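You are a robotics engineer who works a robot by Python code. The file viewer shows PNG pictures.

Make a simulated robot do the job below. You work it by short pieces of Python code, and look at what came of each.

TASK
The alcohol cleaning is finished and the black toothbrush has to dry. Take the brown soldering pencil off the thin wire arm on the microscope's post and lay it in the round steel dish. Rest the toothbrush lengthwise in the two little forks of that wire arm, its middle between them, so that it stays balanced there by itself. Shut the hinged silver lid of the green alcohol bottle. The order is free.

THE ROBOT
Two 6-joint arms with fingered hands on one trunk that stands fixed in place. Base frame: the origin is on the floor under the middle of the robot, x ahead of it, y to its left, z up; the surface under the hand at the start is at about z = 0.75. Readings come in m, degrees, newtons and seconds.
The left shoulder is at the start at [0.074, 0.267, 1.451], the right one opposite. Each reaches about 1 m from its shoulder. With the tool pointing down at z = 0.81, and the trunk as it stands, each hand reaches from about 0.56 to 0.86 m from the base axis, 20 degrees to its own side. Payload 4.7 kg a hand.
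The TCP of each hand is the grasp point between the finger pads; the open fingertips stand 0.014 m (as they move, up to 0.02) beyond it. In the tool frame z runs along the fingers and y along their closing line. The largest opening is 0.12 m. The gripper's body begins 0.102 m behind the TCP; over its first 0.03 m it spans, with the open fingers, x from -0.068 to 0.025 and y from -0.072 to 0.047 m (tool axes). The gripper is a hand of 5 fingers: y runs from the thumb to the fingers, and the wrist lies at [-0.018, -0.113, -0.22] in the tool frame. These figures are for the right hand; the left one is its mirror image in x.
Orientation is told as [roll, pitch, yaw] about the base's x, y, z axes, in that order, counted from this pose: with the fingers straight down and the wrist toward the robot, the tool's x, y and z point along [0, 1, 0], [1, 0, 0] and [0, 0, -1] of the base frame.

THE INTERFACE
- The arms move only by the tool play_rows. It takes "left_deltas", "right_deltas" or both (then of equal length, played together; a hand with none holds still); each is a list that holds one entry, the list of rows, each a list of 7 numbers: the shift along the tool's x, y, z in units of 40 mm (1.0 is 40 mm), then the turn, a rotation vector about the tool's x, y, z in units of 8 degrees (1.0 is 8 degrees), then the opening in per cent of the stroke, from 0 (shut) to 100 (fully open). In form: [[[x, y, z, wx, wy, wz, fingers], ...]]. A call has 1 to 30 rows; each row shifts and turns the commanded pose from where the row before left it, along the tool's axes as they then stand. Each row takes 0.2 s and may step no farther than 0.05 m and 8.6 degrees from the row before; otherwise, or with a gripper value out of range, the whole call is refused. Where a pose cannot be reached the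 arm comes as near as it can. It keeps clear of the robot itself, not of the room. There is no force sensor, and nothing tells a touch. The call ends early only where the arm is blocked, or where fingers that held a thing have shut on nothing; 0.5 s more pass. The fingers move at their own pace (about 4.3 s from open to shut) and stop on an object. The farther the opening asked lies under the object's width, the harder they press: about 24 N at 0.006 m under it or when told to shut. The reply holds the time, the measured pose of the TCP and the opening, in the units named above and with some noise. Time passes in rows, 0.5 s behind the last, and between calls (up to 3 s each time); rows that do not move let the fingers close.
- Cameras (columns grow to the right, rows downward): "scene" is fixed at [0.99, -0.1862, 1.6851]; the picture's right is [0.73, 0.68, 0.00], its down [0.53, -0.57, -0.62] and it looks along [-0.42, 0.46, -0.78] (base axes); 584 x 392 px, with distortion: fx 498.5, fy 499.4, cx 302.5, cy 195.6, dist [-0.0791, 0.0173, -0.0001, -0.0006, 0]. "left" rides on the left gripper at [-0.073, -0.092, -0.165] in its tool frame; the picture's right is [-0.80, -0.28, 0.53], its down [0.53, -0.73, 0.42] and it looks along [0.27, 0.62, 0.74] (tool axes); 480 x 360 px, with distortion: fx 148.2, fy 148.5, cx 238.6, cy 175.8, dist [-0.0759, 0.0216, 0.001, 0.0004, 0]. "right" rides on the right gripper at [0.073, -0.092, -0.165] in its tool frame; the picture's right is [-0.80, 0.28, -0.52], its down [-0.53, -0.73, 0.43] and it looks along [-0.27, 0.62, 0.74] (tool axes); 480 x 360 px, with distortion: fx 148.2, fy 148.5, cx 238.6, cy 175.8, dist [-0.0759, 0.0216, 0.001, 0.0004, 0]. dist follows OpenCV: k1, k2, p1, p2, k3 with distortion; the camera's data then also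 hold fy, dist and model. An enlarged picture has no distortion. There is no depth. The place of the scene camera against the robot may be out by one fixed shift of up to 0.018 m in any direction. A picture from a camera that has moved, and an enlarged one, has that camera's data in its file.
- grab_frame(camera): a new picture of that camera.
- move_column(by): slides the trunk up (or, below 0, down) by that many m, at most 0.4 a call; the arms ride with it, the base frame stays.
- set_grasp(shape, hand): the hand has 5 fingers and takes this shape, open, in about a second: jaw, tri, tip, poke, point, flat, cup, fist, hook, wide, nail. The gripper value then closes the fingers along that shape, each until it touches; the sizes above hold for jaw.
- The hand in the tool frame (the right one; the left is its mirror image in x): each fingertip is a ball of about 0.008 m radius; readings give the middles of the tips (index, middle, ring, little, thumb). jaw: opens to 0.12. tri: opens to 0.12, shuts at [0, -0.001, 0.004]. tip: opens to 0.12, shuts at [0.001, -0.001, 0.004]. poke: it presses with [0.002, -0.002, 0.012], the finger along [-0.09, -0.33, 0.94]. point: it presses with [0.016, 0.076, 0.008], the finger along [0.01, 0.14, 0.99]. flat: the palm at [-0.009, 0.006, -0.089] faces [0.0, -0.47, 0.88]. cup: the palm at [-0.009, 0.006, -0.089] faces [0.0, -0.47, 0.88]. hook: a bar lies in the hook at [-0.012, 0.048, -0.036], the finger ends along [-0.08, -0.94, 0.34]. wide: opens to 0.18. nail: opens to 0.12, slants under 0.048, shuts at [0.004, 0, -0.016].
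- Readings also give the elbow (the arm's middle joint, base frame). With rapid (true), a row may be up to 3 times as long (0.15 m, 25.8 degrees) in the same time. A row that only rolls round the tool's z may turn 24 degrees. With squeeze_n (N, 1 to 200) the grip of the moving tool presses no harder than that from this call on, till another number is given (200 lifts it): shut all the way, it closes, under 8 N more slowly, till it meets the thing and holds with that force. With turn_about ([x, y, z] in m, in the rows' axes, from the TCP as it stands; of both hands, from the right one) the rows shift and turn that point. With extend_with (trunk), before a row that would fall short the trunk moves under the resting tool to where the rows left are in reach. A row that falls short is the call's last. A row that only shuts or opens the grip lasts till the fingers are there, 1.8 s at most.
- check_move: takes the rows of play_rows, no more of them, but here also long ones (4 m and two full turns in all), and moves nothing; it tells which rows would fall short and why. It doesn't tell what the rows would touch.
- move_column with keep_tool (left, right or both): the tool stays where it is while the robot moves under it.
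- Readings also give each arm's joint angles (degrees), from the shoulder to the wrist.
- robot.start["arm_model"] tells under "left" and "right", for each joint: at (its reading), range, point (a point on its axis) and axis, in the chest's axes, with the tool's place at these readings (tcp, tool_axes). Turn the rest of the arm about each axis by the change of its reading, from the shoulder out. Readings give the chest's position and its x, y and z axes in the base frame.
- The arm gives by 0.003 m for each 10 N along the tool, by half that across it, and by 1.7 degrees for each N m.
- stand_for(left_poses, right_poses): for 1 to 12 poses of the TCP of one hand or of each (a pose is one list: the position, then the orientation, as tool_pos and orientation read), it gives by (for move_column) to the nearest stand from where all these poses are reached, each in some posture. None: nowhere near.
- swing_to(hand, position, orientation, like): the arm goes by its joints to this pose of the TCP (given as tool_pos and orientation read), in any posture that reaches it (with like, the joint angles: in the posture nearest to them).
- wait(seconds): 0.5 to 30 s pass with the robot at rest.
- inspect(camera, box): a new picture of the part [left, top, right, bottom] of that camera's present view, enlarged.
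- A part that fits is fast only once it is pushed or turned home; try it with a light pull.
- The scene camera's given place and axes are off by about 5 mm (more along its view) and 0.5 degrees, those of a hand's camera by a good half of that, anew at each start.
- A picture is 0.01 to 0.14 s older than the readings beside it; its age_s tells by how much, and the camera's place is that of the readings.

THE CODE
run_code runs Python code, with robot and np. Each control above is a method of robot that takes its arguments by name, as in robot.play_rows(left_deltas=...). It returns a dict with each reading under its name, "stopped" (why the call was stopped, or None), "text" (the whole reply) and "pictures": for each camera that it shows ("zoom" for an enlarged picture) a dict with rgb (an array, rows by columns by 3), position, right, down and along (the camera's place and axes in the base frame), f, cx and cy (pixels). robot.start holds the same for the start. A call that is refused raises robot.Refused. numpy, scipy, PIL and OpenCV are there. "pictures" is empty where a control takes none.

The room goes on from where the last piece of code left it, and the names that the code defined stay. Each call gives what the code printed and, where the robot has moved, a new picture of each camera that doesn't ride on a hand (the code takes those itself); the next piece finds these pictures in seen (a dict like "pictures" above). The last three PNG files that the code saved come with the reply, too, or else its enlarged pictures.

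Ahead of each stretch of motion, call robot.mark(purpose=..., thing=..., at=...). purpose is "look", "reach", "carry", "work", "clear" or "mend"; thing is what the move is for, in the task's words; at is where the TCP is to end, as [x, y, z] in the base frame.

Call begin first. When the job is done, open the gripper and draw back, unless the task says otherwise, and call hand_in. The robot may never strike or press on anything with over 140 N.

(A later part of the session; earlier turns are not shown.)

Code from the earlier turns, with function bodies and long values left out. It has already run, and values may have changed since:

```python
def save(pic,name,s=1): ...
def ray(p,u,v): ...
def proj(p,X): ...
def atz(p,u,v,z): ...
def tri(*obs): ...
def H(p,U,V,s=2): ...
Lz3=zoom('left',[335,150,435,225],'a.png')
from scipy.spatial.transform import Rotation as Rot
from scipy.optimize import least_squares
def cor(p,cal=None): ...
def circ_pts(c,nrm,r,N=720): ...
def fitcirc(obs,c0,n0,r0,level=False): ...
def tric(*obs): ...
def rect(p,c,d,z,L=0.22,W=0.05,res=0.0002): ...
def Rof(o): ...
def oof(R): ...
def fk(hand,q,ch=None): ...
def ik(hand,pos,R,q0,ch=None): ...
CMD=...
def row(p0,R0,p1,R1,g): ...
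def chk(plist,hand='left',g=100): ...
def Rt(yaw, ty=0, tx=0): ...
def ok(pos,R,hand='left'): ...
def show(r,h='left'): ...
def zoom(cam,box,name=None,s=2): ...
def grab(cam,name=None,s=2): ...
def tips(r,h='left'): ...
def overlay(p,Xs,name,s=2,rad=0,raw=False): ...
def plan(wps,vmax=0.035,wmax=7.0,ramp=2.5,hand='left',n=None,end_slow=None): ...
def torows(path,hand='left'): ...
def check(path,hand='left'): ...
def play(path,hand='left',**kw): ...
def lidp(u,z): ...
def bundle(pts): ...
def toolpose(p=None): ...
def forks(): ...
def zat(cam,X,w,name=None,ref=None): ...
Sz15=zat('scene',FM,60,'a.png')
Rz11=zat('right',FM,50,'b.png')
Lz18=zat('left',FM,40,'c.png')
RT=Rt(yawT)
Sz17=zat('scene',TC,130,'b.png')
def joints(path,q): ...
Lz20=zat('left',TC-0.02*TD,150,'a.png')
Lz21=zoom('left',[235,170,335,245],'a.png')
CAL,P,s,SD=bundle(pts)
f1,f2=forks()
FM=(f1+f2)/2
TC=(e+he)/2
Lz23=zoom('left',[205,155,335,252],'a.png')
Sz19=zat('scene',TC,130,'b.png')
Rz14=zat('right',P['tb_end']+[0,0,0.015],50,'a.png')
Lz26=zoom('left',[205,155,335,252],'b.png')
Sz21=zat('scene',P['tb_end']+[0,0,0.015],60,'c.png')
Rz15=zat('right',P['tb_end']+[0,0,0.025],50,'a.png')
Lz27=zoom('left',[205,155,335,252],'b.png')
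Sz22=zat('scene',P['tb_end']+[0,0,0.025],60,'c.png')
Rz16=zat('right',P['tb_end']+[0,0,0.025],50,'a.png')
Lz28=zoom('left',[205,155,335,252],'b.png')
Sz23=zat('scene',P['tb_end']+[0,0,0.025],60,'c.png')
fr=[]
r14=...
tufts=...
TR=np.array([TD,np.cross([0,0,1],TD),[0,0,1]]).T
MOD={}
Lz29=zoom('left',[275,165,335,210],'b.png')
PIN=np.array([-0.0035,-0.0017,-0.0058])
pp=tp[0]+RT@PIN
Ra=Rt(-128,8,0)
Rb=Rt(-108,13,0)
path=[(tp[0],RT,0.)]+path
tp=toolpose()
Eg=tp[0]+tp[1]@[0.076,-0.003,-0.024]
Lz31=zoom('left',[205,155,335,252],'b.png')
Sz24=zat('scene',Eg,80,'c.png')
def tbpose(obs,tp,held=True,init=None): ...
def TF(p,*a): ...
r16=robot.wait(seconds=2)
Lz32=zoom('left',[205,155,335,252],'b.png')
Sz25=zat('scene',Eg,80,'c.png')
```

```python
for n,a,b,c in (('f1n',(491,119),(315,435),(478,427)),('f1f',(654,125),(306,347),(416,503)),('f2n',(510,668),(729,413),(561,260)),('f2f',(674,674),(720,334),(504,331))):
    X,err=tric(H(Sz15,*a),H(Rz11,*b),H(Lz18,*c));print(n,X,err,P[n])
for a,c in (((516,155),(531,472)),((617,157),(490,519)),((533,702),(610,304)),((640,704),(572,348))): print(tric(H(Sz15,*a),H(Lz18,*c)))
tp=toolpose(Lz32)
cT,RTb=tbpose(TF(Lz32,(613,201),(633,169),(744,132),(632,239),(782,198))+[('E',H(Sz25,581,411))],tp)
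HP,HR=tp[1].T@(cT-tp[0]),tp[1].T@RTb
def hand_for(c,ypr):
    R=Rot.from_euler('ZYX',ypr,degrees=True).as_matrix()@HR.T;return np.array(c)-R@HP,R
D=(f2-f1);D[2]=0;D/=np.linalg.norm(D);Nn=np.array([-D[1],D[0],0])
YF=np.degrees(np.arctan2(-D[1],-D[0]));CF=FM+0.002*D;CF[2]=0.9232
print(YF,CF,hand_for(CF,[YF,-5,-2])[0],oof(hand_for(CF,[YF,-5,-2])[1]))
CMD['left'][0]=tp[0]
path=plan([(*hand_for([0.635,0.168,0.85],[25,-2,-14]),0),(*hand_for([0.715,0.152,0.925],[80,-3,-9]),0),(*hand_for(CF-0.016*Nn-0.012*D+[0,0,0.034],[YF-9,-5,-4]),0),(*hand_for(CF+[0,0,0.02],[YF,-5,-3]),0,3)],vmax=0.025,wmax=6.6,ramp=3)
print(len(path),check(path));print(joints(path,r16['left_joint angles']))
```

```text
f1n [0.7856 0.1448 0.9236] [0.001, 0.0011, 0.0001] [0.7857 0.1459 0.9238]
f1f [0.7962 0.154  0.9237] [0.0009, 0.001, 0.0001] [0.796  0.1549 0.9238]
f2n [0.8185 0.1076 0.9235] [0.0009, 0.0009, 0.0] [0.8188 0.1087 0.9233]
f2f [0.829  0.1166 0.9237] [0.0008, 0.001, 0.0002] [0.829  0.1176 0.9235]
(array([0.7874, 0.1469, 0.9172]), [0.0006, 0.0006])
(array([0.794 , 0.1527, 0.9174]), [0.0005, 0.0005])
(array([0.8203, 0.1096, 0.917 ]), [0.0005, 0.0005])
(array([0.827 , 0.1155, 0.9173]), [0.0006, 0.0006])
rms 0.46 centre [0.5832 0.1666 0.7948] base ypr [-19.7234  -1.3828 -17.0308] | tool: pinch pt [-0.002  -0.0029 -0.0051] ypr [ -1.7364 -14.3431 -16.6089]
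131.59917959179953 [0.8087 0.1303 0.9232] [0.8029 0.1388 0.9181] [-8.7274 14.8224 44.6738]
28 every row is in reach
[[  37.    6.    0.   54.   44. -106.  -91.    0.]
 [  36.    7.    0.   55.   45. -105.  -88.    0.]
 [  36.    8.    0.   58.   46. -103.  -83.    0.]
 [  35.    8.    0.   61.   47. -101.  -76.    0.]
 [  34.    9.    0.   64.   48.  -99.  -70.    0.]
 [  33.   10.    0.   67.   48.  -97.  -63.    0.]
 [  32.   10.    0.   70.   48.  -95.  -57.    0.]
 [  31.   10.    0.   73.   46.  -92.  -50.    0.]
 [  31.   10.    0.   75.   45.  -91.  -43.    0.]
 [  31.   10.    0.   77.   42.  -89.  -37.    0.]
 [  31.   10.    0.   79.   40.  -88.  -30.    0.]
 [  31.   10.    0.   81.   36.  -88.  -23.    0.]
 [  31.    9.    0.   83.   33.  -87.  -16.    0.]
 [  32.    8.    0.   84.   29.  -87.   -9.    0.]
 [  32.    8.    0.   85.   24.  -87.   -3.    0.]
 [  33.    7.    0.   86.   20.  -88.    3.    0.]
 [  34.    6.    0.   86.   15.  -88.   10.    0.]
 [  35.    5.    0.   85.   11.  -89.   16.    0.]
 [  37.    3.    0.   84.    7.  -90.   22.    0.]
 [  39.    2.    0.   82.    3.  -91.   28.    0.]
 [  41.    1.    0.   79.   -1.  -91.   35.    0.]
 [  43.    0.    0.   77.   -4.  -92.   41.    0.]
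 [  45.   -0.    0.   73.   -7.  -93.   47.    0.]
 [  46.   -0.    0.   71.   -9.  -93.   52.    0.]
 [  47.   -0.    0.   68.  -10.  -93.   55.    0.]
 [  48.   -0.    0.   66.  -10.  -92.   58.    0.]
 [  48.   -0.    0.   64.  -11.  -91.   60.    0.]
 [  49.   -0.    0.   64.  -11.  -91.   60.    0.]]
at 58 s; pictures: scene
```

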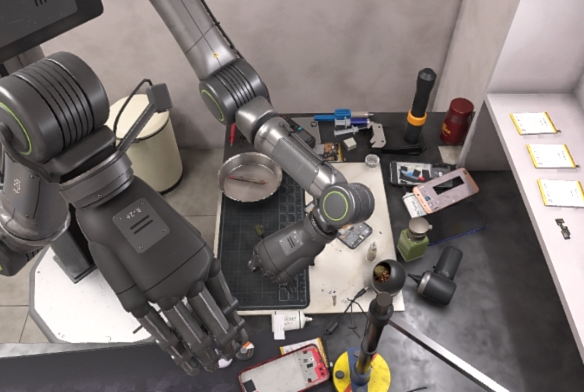

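```python
def seg(a,b,n=12): return np.linspace(a,b,n)
HANDP=np.vstack([seg([-0.004,0.009,-0.014],[-0.008,0.035,-0.022]),seg([-0.008,0.035,-0.022],[-0.012,0.055,-0.04]),seg([-0.012,0.055,-0.04],[-0.018,0.035,-0.085]),seg([-0.003,-0.014,-0.014],[0,-0.042,-0.021]),seg([0,-0.042,-0.021],[-0.018,-0.06,-0.07]),
 seg([0.012,0.036,-0.034],[0.056,0.03,-0.045]),seg([0.012,0.004,-0.034],[0.056,0,-0.045]),seg([-0.019,0.038,-0.09],[0.059,0.038,-0.09]),seg([-0.019,0.038,-0.09],[-0.019,-0.06,-0.16]),seg([-0.019,-0.09,-0.17],[-0.09,-0.09,-0.17])])
FORKP=np.vstack([seg(P['f1n'],P['f1f']),seg(P['f2n'],P['f2f']),seg(f1-[0,0,0.008],f2-[0,0,0.008])])
def clear(path,tb=True,HP_=HANDP):
    for p,R,g in path:
        Hh=p+HP_@R.T;T=p+(HP+seg([-0.09,0,0],[0.09,0,0],40)@HR.T)@R.T
        def dp(X): 
            X=X[X[:,2]<1.095];return np.linalg.norm(X[:,:2]-P['posttop'][:2],axis=1).min()
        df=lambda X:np.linalg.norm(X[:,None]-FORKP[None],axis=2).min()
        print(p,'hand-fork %.3f hand-collar %.3f'%(df(Hh)-0.01,dp(Hh)-0.0185-0.01),('tb-fork %.3f tb-post %.3f'%(df(T)-0.004,dp(T)-0.0125-0.005)) if tb else '')
clear(path[14:])
ok_=all(np.linalg.norm((p+HANDP@R.T)[:,None]-FORKP[None],axis=2).min()>0.02 for p,R,g in path)
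if ok_:
    robot.mark(purpose='carry',thing='black toothbrush',at=[0.803,0.139,0.918])
    r17=play(path)
```

```text
[0.7019 0.1643 0.9062] hand-fork 0.024 hand-collar 0.081 tb-fork 0.084 tb-post 0.154
[0.711  0.1629 0.914 ] hand-fork 0.020 hand-collar 0.072 tb-fork 0.075 tb-post 0.144
[0.7202 0.1613 0.9207] hand-fork 0.019 hand-collar 0.063 tb-fork 0.065 tb-post 0.133
[0.7301 0.1584 0.9272] hand-fork 0.018 hand-collar 0.055 tb-fork 0.055 tb-post 0.119
[0.7408 0.1542 0.9339] hand-fork 0.019 hand-collar 0.047 tb-fork 0.045 tb-post 0.103
[0.7516 0.1493 0.9402] hand-fork 0.022 hand-collar 0.041 tb-fork 0.037 tb-post 0.086
[0.7622 0.1445 0.9456] hand-fork 0.026 hand-collar 0.036 tb-fork 0.033 tb-post 0.070
[0.7721 0.1406 0.9496] hand-fork 0.028 hand-collar 0.033 tb-fork 0.031 tb-post 0.055
[0.7809 0.1384 0.9519] hand-fork 0.031 hand-collar 0.034 tb-fork 0.031 tb-post 0.041
[0.7883 0.1381 0.9516] hand-fork 0.031 hand-collar 0.033 tb-fork 0.028 tb-post 0.030
[0.7948 0.1382 0.9479] hand-fork 0.029 hand-collar 0.032 tb-fork 0.023 tb-post 0.021
[0.7996 0.1385 0.943 ] hand-fork 0.025 hand-collar 0.031 tb-fork 0.019 tb-post 0.014
[0.8022 0.1388 0.9394] hand-fork 0.023 hand-collar 0.031 tb-fork 0.015 tb-post 0.011
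[0.803  0.1389 0.9381] hand-fork 0.022 hand-collar 0.030 tb-fork 0.014 tb-post 0.009
t 64.7 stopped None
  tool_pos [0.8051, 0.1398, 0.9364]
  orientation [-8.6, 13.9, 44.7]
  gripper_width 0.0034
  fingertips [[-0.0037, 0.0086, -0.0149], [0.01, -0.0036, -0.0694], [0.03, -0.0052, -0.0779], [0.0442, -0.0058, -0.0838], [-0.0031, -0.014, -0.0162]]
  joint angles [48.8, -0.3, 0.0, 63.8, -10.8, -91.3, 60.4]
  chest [0.0079, 0.0002, 1.3603]
  err mm [ 2.1257  0.9219 -1.7221] deg [0.0746 0.1754 0.0833]
at 65 s; pictures: scene
```

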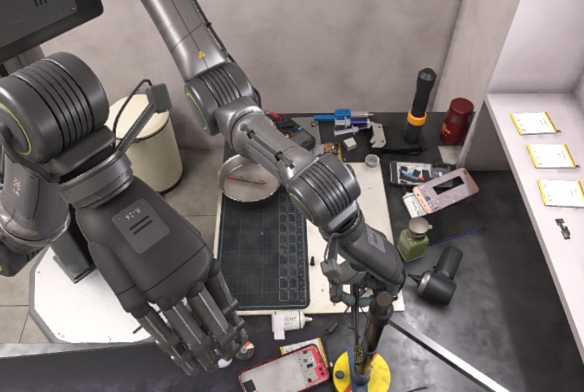

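```python
tp=toolpose();print(tp[0],oof(tp[1]),'cmd',CMD['left'][0])
def gsave(p,name,g=0.7): save((255*(p['rgb']/255.)**g).astype('u1'),name,2)
Lz33=zoom('left',[205,155,335,252]);Sz26=zat('scene',FM+0.035*D+[0,0,0.015],110);Rz18=zat('right',FM+0.05*D+[0,0,0.015],70)
gsave(Lz33,'a.png');gsave(Sz26,'b.png');gsave(Rz18,'c.png')
```

```text
[0.8048 0.1399 0.9369] [-8.5658 13.8004 44.7327] cmd [0.803  0.1389 0.9381]
at 65 s; pictures: a.png, b.png, c.png
```

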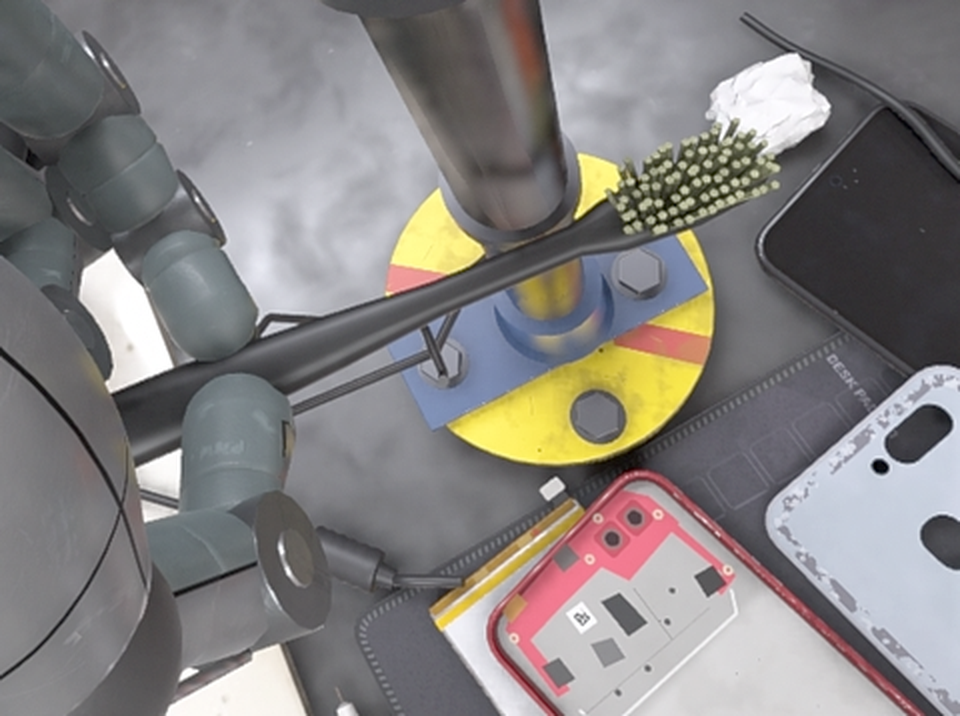

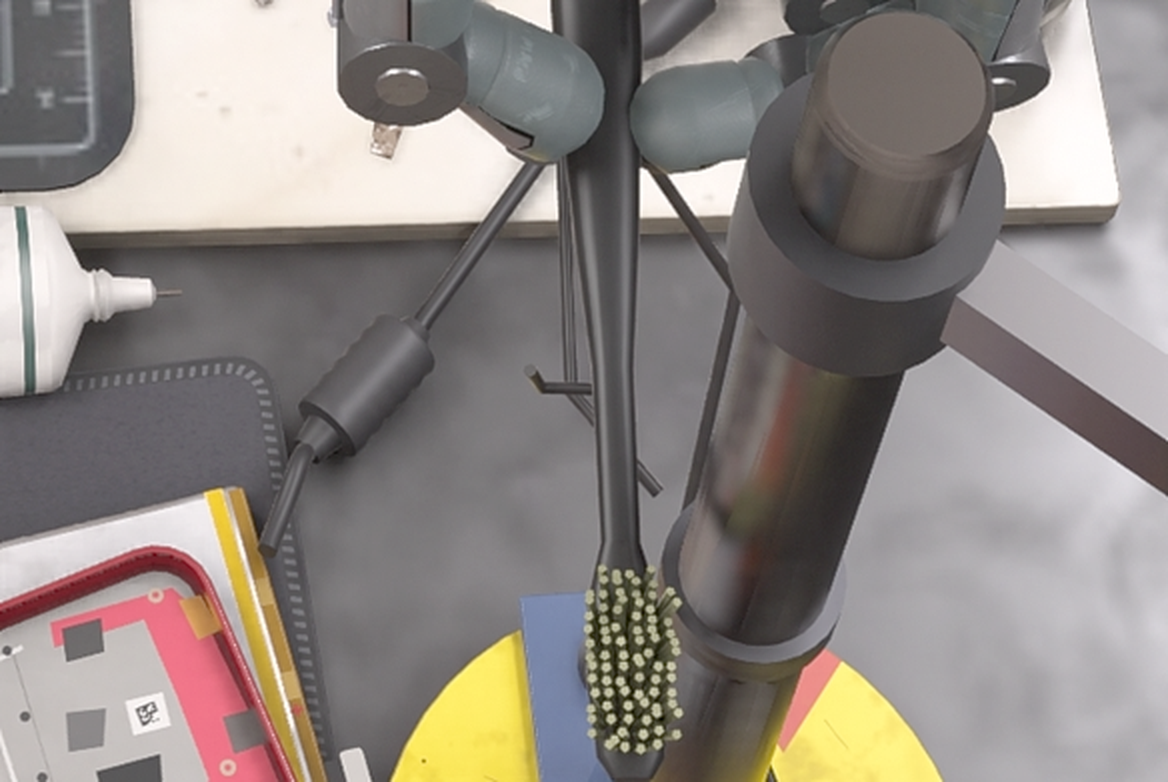

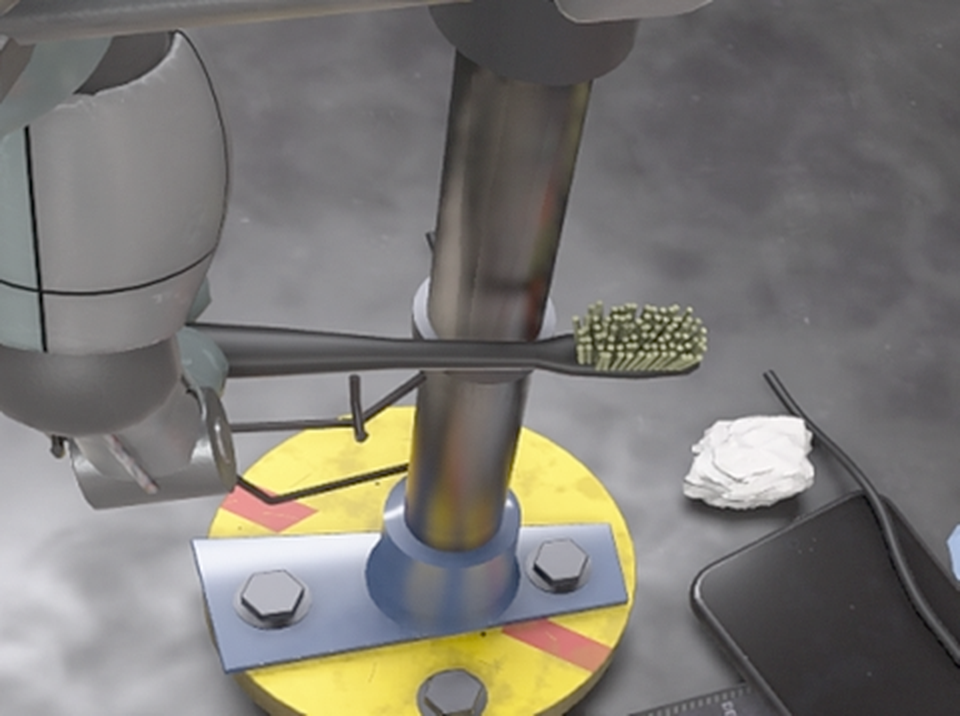

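```python
def tbpose2(obs,lines,init):
    p0,R0=init
    ob=[(MOD[k],cor(p),u,v) for k,(p,u,v) in obs];ln=[(cor(p),u,v) for p,u,v in lines]
    def f(x):
        R=R0@Rot.from_rotvec(x[3:]).as_matrix();c=p0+x[:3]
        r=[proj(q,c+R@m)-[u,v] for m,q,u,v in ob]
        for q,u,v in ln:
            a=proj(q,c-0.05*R[:,0]);b=proj(q,c+0.03*R[:,0]);t=(b-a)/np.linalg.norm(b-a);r.append([t[0]*(v-a[1])-t[1]*(u-a[0])])
        return np.concatenate(r)
    s=least_squares(f,np.zeros(6),x_scale=0.01);c=p0+s.x[:3];R=R0@Rot.from_rotvec(s.x[3:]).as_matrix()
    print('rms',round(s.fun.std(),2),'centre',c,'ypr',Rot.from_matrix(R).as_euler('ZYX',degrees=True));return c,R
def rel(c,R,off=np.zeros(3)):
    for nm,f in (('f1',f1+off),('f2',f2+off)):
        t=((f-c)@D)/(R[:,0]@D);X=c+t*R[:,0];print(nm,'brush coord %.4f lateral %.4f above tips %.4f'%(t,(X-f)@Nn,X[2]-f[2]))
cT,RTb=tbpose2(TF(Lz33,(611,193),(629,162),(736,123),(630,230),(774,185))+TF(Sz26,(650,571),(677,602),(677,735),(603,570),(592,728)),
 [H(Sz26,597,20),H(Sz26,605,200),H(Sz26,613,380),H(Sz26,619.5,530),H(Lz33,135,424),H(Lz33,320,350),H(Lz33,480,282)],(tp[0]+tp[1]@HP,tp[1]@HR))
print('in hand',tp[1].T@(cT+RTb@[0.009,0,0]-tp[0]),Rot.from_matrix(np.diag([1,-1,-1.])@tp[1].T@RTb).as_euler('ZYX',degrees=True))
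X,err=tric(H(Sz26,532,372),H(Lz33,441,373));off=X-P['f2n'];print('fork offset in these views',off,err)
rel(cT,RTb);rel(cT,RTb,off)
Sz27=zat('scene',FM+[0,0,0.015],70);gsave(Sz27,'a.png')
```

```text
rms 1.09 centre [0.8121 0.1323 0.9383] ypr [131.7488  -2.5548  -0.8094]
in hand [-0.0018 -0.0001 -0.0016] [ -2.3339 -11.7515 -14.2646]
fork offset in these views [ 0.0008 -0.0009  0.0026] [0.0003, 0.0003]
f1 brush coord 0.0276 lateral 0.0038 above tips 0.0157
f2 brush coord -0.0222 lateral 0.0039 above tips 0.0139
f1 brush coord 0.0264 lateral 0.0038 above tips 0.0131
f2 brush coord -0.0234 lateral 0.0039 above tips 0.0113
at 65 s; pictures: a.png
```

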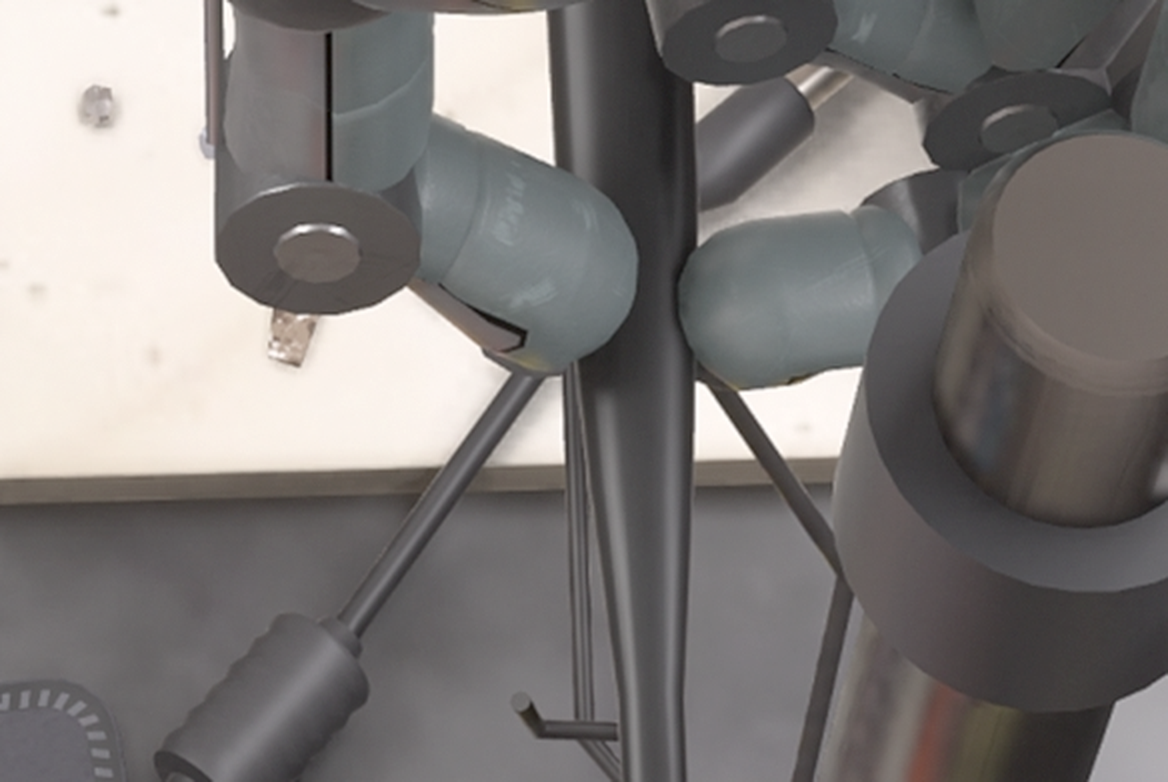

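```python
cc=FM+0.058*D+[0,0,0.012]
Lz34=zat('left',cc,70);Sz28=zat('scene',cc,70);Rz19=zat('right',cc,40)
gsave(Lz34,'a.png',.8);gsave(Sz28,'b.png',.8);gsave(Rz19,'c.png',.8)
```

```text
at 65 s; pictures: a.png, b.png, c.png
```

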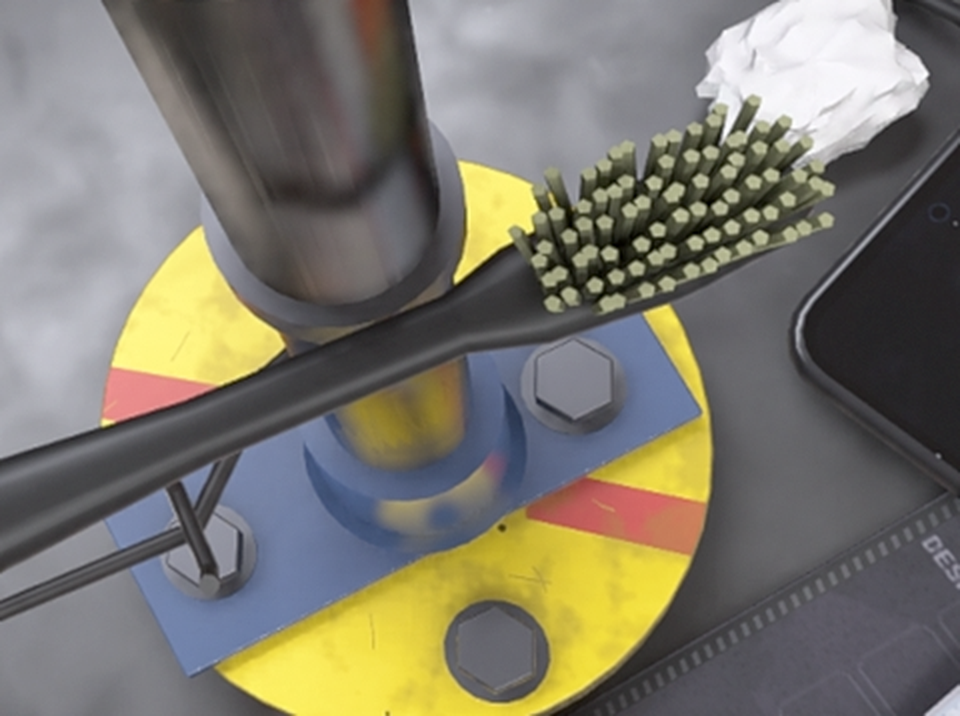

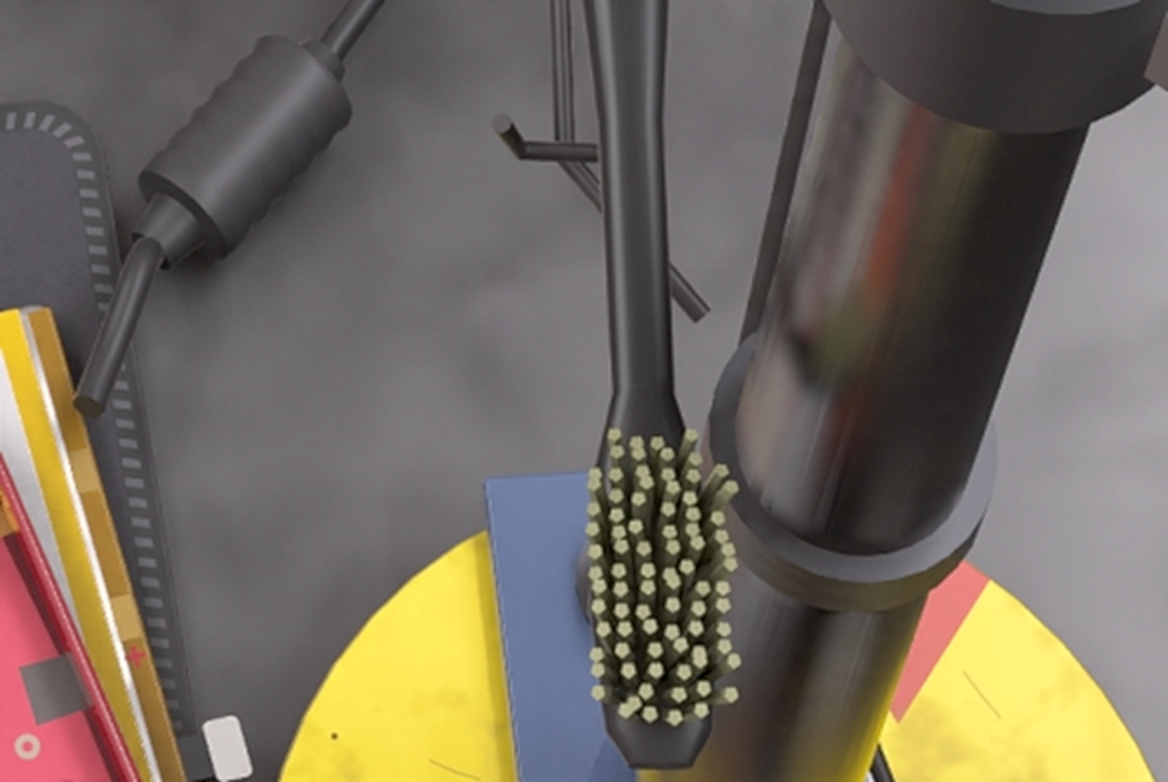

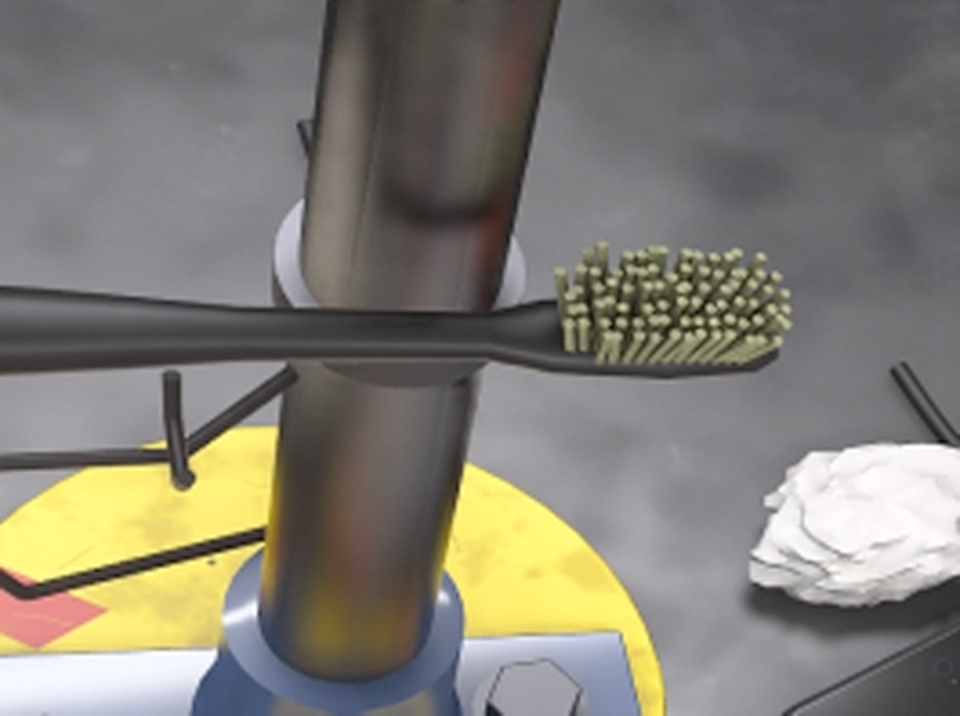

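```python
def anchor(pics,ob,X):
    # shift the cameras of these same-moment pictures so that X lies on the observed ray
    p,u,v=ob;o,d=ray(cor(p),u,v);sh=(X-o)-((X-o)@d)*d;print('anchor',p['cam'],sh)
    out=[]
    for q in pics:
        q=dict(q);q['position']=q['position']+sh;out.append(q)
    return out
La,Lb=anchor([Lz34,Lz33],H(Lz34,209,581),P['f2n']);Sa,Sb=anchor([Sz28,Sz27],H(Sz28,501,123),P['f2n']);Ra_,Rb_=anchor([Rz19,Rz18],H(Rz19,184,479),P['f2n'])
cT,RTb=tbpose2(TF(La,(515,233),(551,174),(752,101),(553,303),(825,219))+TF(Sa,(691,435),(731,488),(731,694),(614,434),(598,693))+TF(Ra_,(559,272),(601,246),(761,257),(569,322),None),
 [H(Sa,626.5,10),H(Sa,630,130),H(Sa,643,380),H(Sb,624,120),H(Sb,639,400),H(Ra_,10,329.5),H(Ra_,240,335),H(Ra_,480,335.5),H(Rb_,235,350.5),H(La,5,513),H(La,200,431.5),H(La,420,337),H(Lb,135,424)],(cT,RTb))
print('in hand',tp[1].T@(cT+RTb@[0.009,0,0]-tp[0]),Rot.from_matrix(np.diag([1,-1,-1.])@tp[1].T@RTb).as_euler('ZYX',degrees=True))
rel(cT,RTb)
```

```text
anchor left [-0.0002  0.001   0.0002]
anchor scene [0.0003 0.0002 0.    ]
anchor right [-0.      0.0001  0.    ]
rms 0.88 centre [0.8115 0.1328 0.9423] ypr [132.4     -6.5437  -0.9884]
in hand [-0.0017 -0.0014 -0.006 ] [ -0.7185 -15.4756 -14.7723]
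f1 brush coord 0.0270 lateral 0.0034 above tips 0.0215
f2 brush coord -0.0231 lateral 0.0041 above tips 0.0162
at 65 s; pictures: none, as the robot has not moved
```

```python
HP,HR=tp[1].T@(cT-tp[0]),tp[1].T@RTb
CMD['left']=[tp[0],tp[1]]
goal=hand_for(CF+[0,0,0.006],[YF,-6.3,-1])
print(goal[0]-tp[0])
robot.mark(purpose='carry',thing='black toothbrush',at=[float(a) for a in hand_for(CF,[YF,-6.3,-1])[0]])
path=plan([(*goal,0)],vmax=0.005,ramp=1.5)
r18=play(path+[path[-1]])
tp=toolpose();print(tp[0],oof(tp[1]),'cmd',CMD['left'][0])
def views():
    global Lv,Sv,Rv
    Lv=zoom('left',[215,165,325,247]);Sv=zat('scene',FM+0.03*D+[0,0,0.005],112);Rv=zat('right',FM+0.036*D+[0,0,0.005],54)
    gsave(Lv,'a.png',.8);gsave(Sv,'b.png',.8);gsave(Rv,'c.png',.8)
views()
```

```text
[-0.0026 -0.0024 -0.0131]
t 66.2 stopped None
  tool_pos [0.8029, 0.1373, 0.9241]
  orientation [-8.7, 13.8, 43.9]
  gripper_width 0.0034
  fingertips [[-0.0037, 0.0086, -0.0149], [0.01, -0.0036, -0.0694], [0.03, -0.0052, -0.0779], [0.0442, -0.0058, -0.0838], [-0.0031, -0.014, -0.0162]]
  joint angles [47.8, -0.8, 0.0, 63.5, -11.1, -89.5, 59.9]
  chest [0.0079, 0.0002, 1.3603]
  err mm [ 0.746  -0.1308  0.2749] deg [0.081  0.0797 0.0014]
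[0.8021 0.1363 0.9243] [-8.7963 13.7089 43.8096] cmd [0.8022 0.1374 0.9238]
at 66 s; pictures: scene, a.png, b.png, c.png
```

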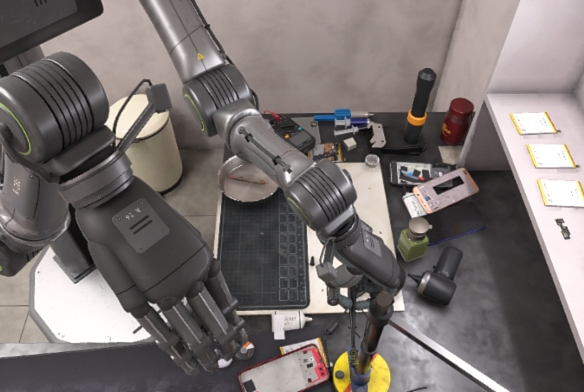

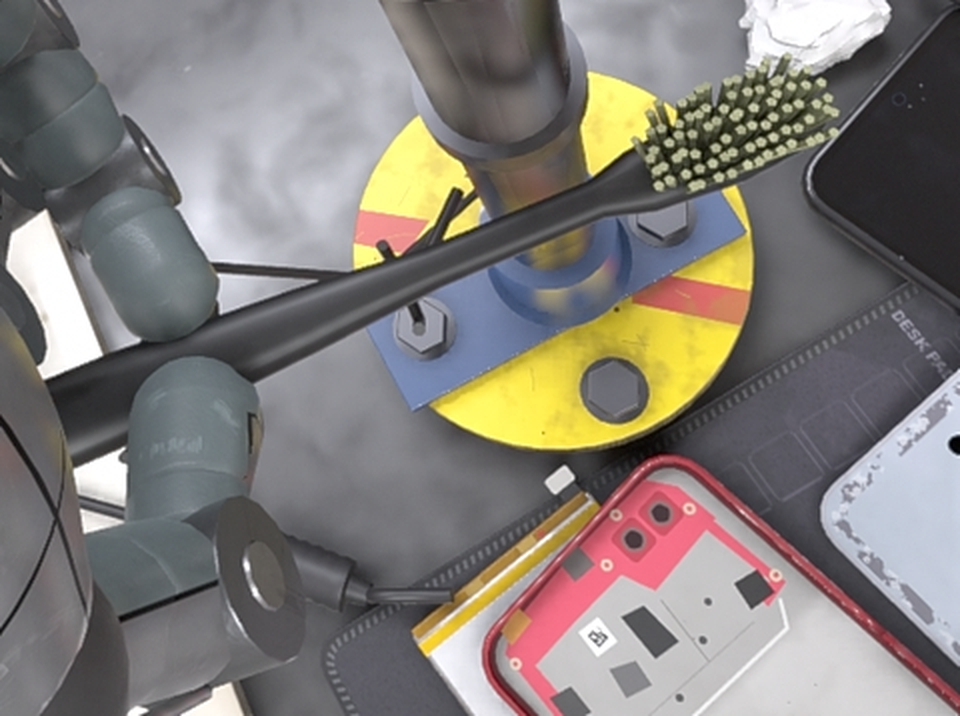

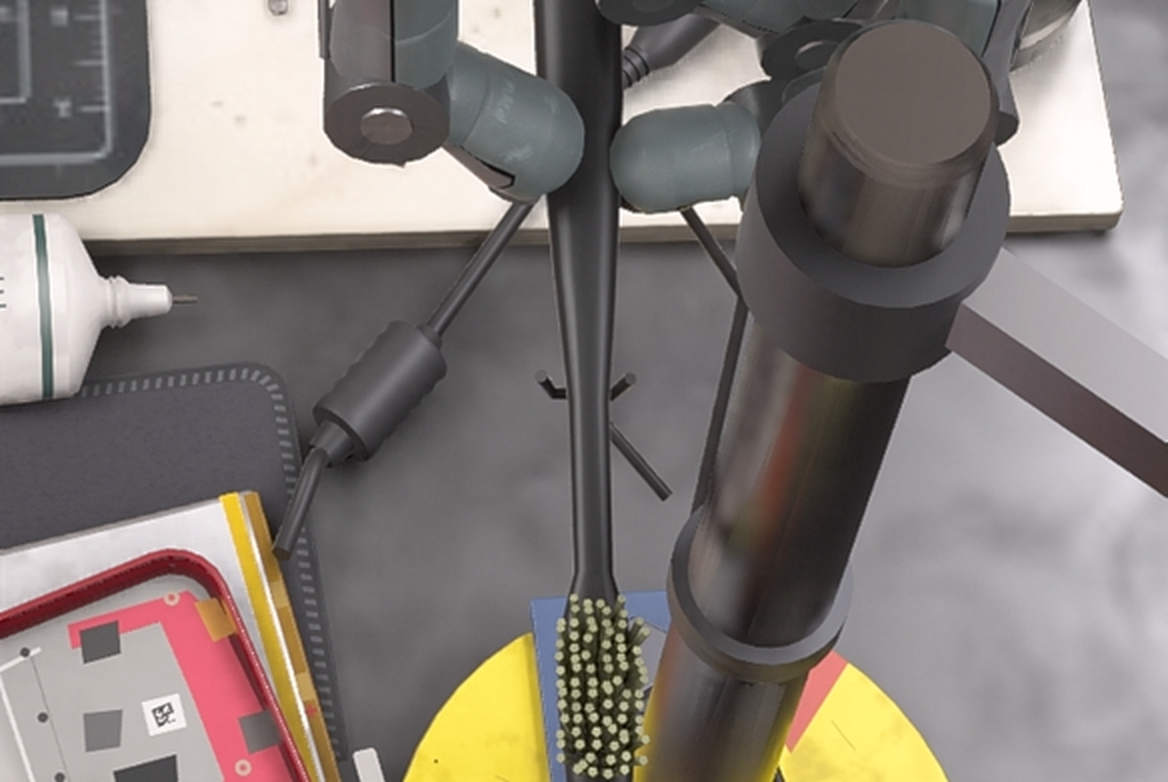

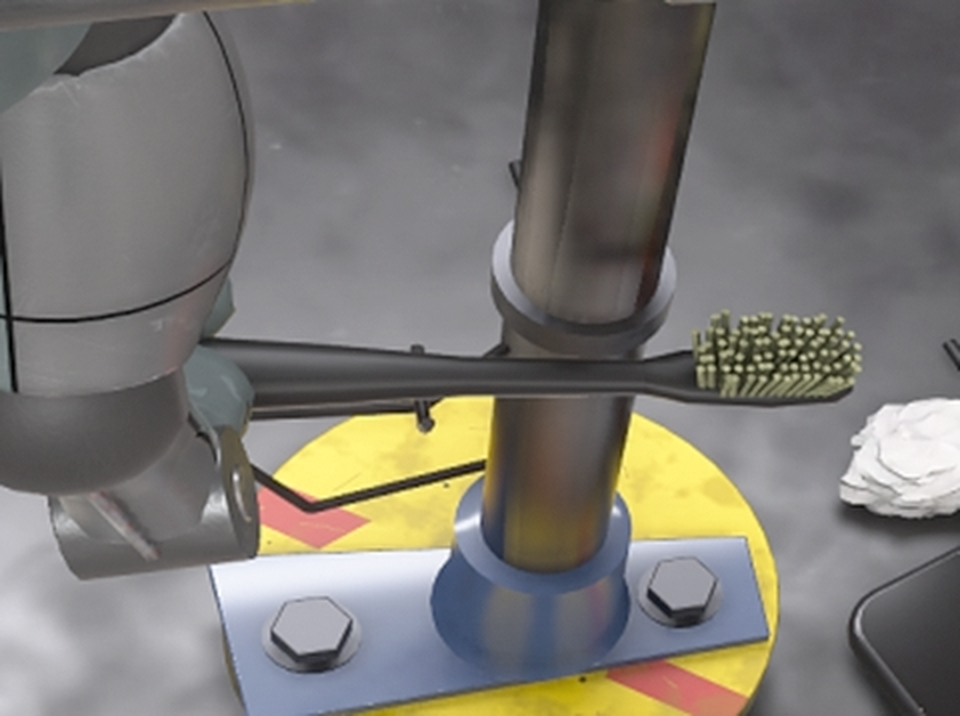

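```python
La,=anchor([Lv],H(Lv,418,327),P['f2n']);Sa,=anchor([Sv],H(Sv,542,377),P['f2n']);Ra_,=anchor([Rv],H(Rv,426,426),P['f2n'])
cT,RTb=tbpose2(TF(La,(637,143),(658,103),(785,59),(659,186),(831,134))+TF(Sa,(621,598),(645,630),(644,764),(574,598),(561,759))+TF(Ra_,(697,331),(725,314),(842,319),(702,367),None),
 [H(Sa,579.5,60),H(Sa,584,220),H(Sa,589,420),H(Sa,593.5,560),H(Ra_,260,373.5),H(Ra_,480,376.5),H(Ra_,635,377),H(La,75,417),H(La,260,340),H(La,500,239.5)],(cT,RTb))
rel(cT,RTb)
HP,HR=tp[1].T@(cT-tp[0]),tp[1].T@RTb
ypr=Rot.from_matrix(RTb).as_euler('ZYX',degrees=True)
CMD['left']=[tp[0],tp[1]]
goal=hand_for(CF-[0,0,0.0002],[YF,ypr[1],ypr[2]]);dd=goal[0]-tp[0];print(dd,dd@Nn,YF-ypr[0])
if np.linalg.norm(dd[:2])<0.003 and -0.009<dd[2]<-0.004 and abs(YF-ypr[0])<2:
    path=plan([(*goal,0)],vmax=0.003,ramp=1.5)
    r19=play(path)
    tp=toolpose();print(tp[0],oof(tp[1]),'cmd',CMD['left'][0])
    views()
```

```text
anchor left [-0.0003  0.0023  0.0004]
anchor scene [0.     0.0001 0.    ]
anchor right [0.0003 0.0003 0.0002]
rms 0.9 centre [0.8081 0.1303 0.9315] ypr [131.8653  -7.1733  -2.0414]
f1 brush coord 0.0266 lateral -0.0005 above tips 0.0110
f2 brush coord -0.0236 lateral -0.0003 above tips 0.0052
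[ 0.0006 -0.0001 -0.0085] 0.00043945219518746955 -0.2661173870095581
t 67.6 stopped None
  tool_pos [0.8031, 0.1367, 0.9186]
  orientation [-8.7, 13.7, 43.3]
  gripper_width 0.0042
  fingertips [[-0.0037, 0.0086, -0.0149], [0.01, -0.0036, -0.0694], [0.03, -0.0052, -0.0779], [0.0442, -0.0058, -0.0838], [-0.0031, -0.014, -0.0162]]
  joint angles [47.6, -0.8, 0.0, 62.6, -11.0, -88.3, 59.6]
  chest [0.0071, 0.0003, 1.3613]
  err mm [0.3846 0.4324 2.8168] deg [ 0.0741  0.0579 -0.2663]
[0.8027 0.1368 0.9179] [-8.7946 13.6427 43.2628] cmd [0.8027 0.1363 0.9158]
at 68 s; pictures: scene, a.png, b.png, c.png
```

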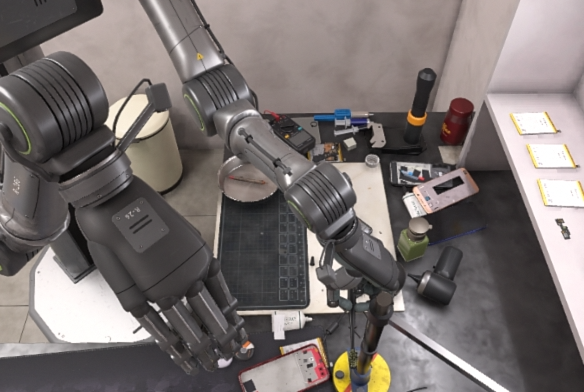

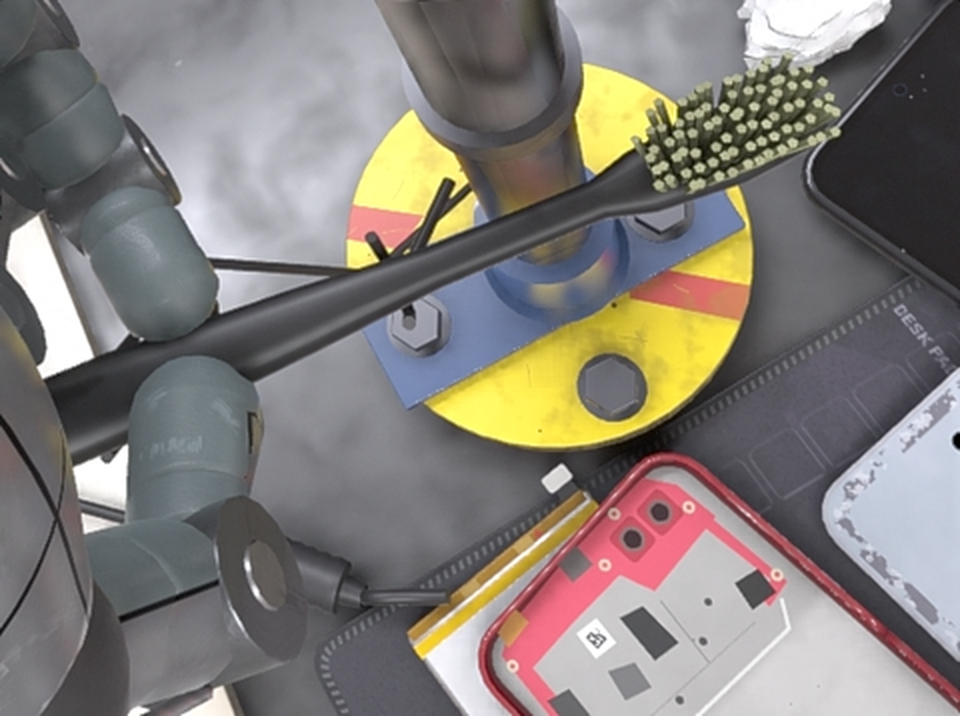

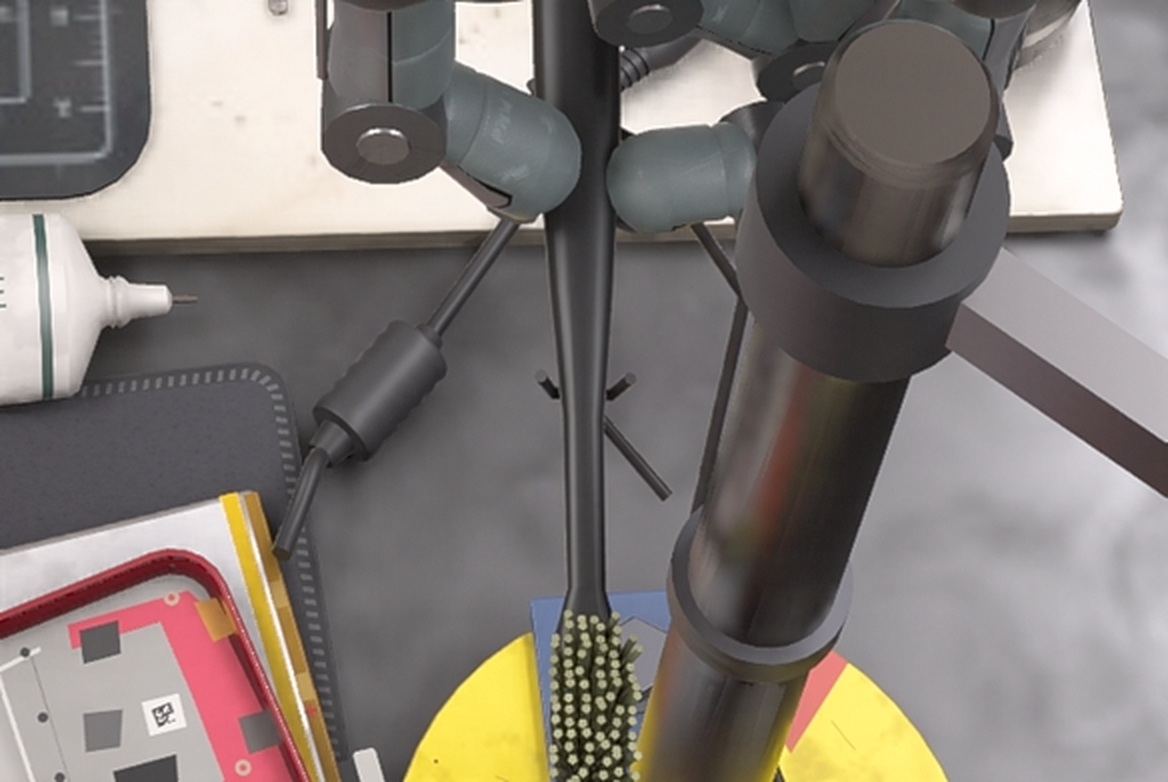

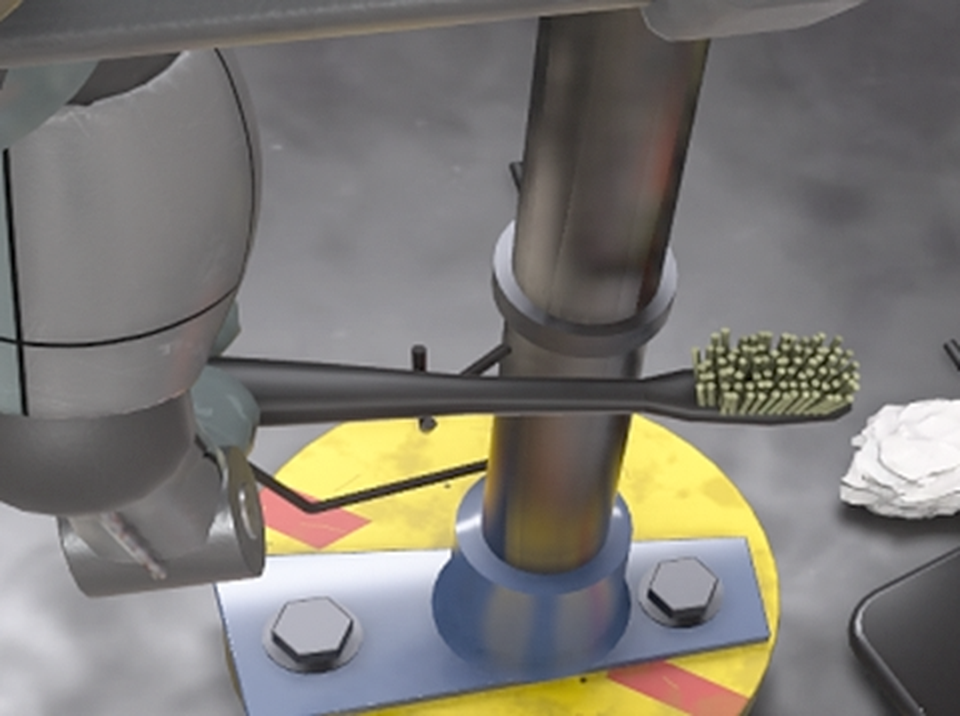

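```python
La,=anchor([Lv],H(Lv,409,322),P['f2n']);Sa,=anchor([Sv],H(Sv,542,377),P['f2n']);Ra_,=anchor([Rv],H(Rv,427,426),P['f2n'])
cT,RTb=tbpose2(TF(La,(637,143),(659,103),(786,60),(659,186),(832,135))+TF(Sa,(615,617),(638,649),None,(568,614),(554,776))+TF(Ra_,(697,350),(725,331),(839,339),(701,384),None),
 [H(Sa,577,60),H(Sa,580,240),H(Sa,584,440),H(Sa,587.5,580),H(Ra_,270,390.5),H(Ra_,480,395),H(Ra_,635,395.5),H(La,75,417),H(La,260,340),H(La,500,239.5)],(cT,RTb))
rel(cT,RTb)
tp=toolpose();print(tp[0],oof(tp[1]))
a=zat('left',f1+0.008*D,50);b=zat('scene',FM,70);c=zat('right',FM,40)
gsave(a,'a.png');gsave(b,'b.png');gsave(c,'c.png')
```

```text
anchor left [-0.0004  0.0019  0.0004]
anchor scene [0.     0.0001 0.    ]
anchor right [0.0004 0.0001 0.0002]
rms 0.95 centre [0.8083 0.1301 0.926 ] ypr [131.368   -7.5802  -1.333 ]
f1 brush coord 0.0270 lateral -0.0003 above tips 0.0057
f2 brush coord -0.0233 lateral -0.0005 above tips -0.0005
[0.8027 0.1368 0.9179] [-8.7946 13.6427 43.2628]
at 68 s; pictures: a.png, b.png, c.png
```

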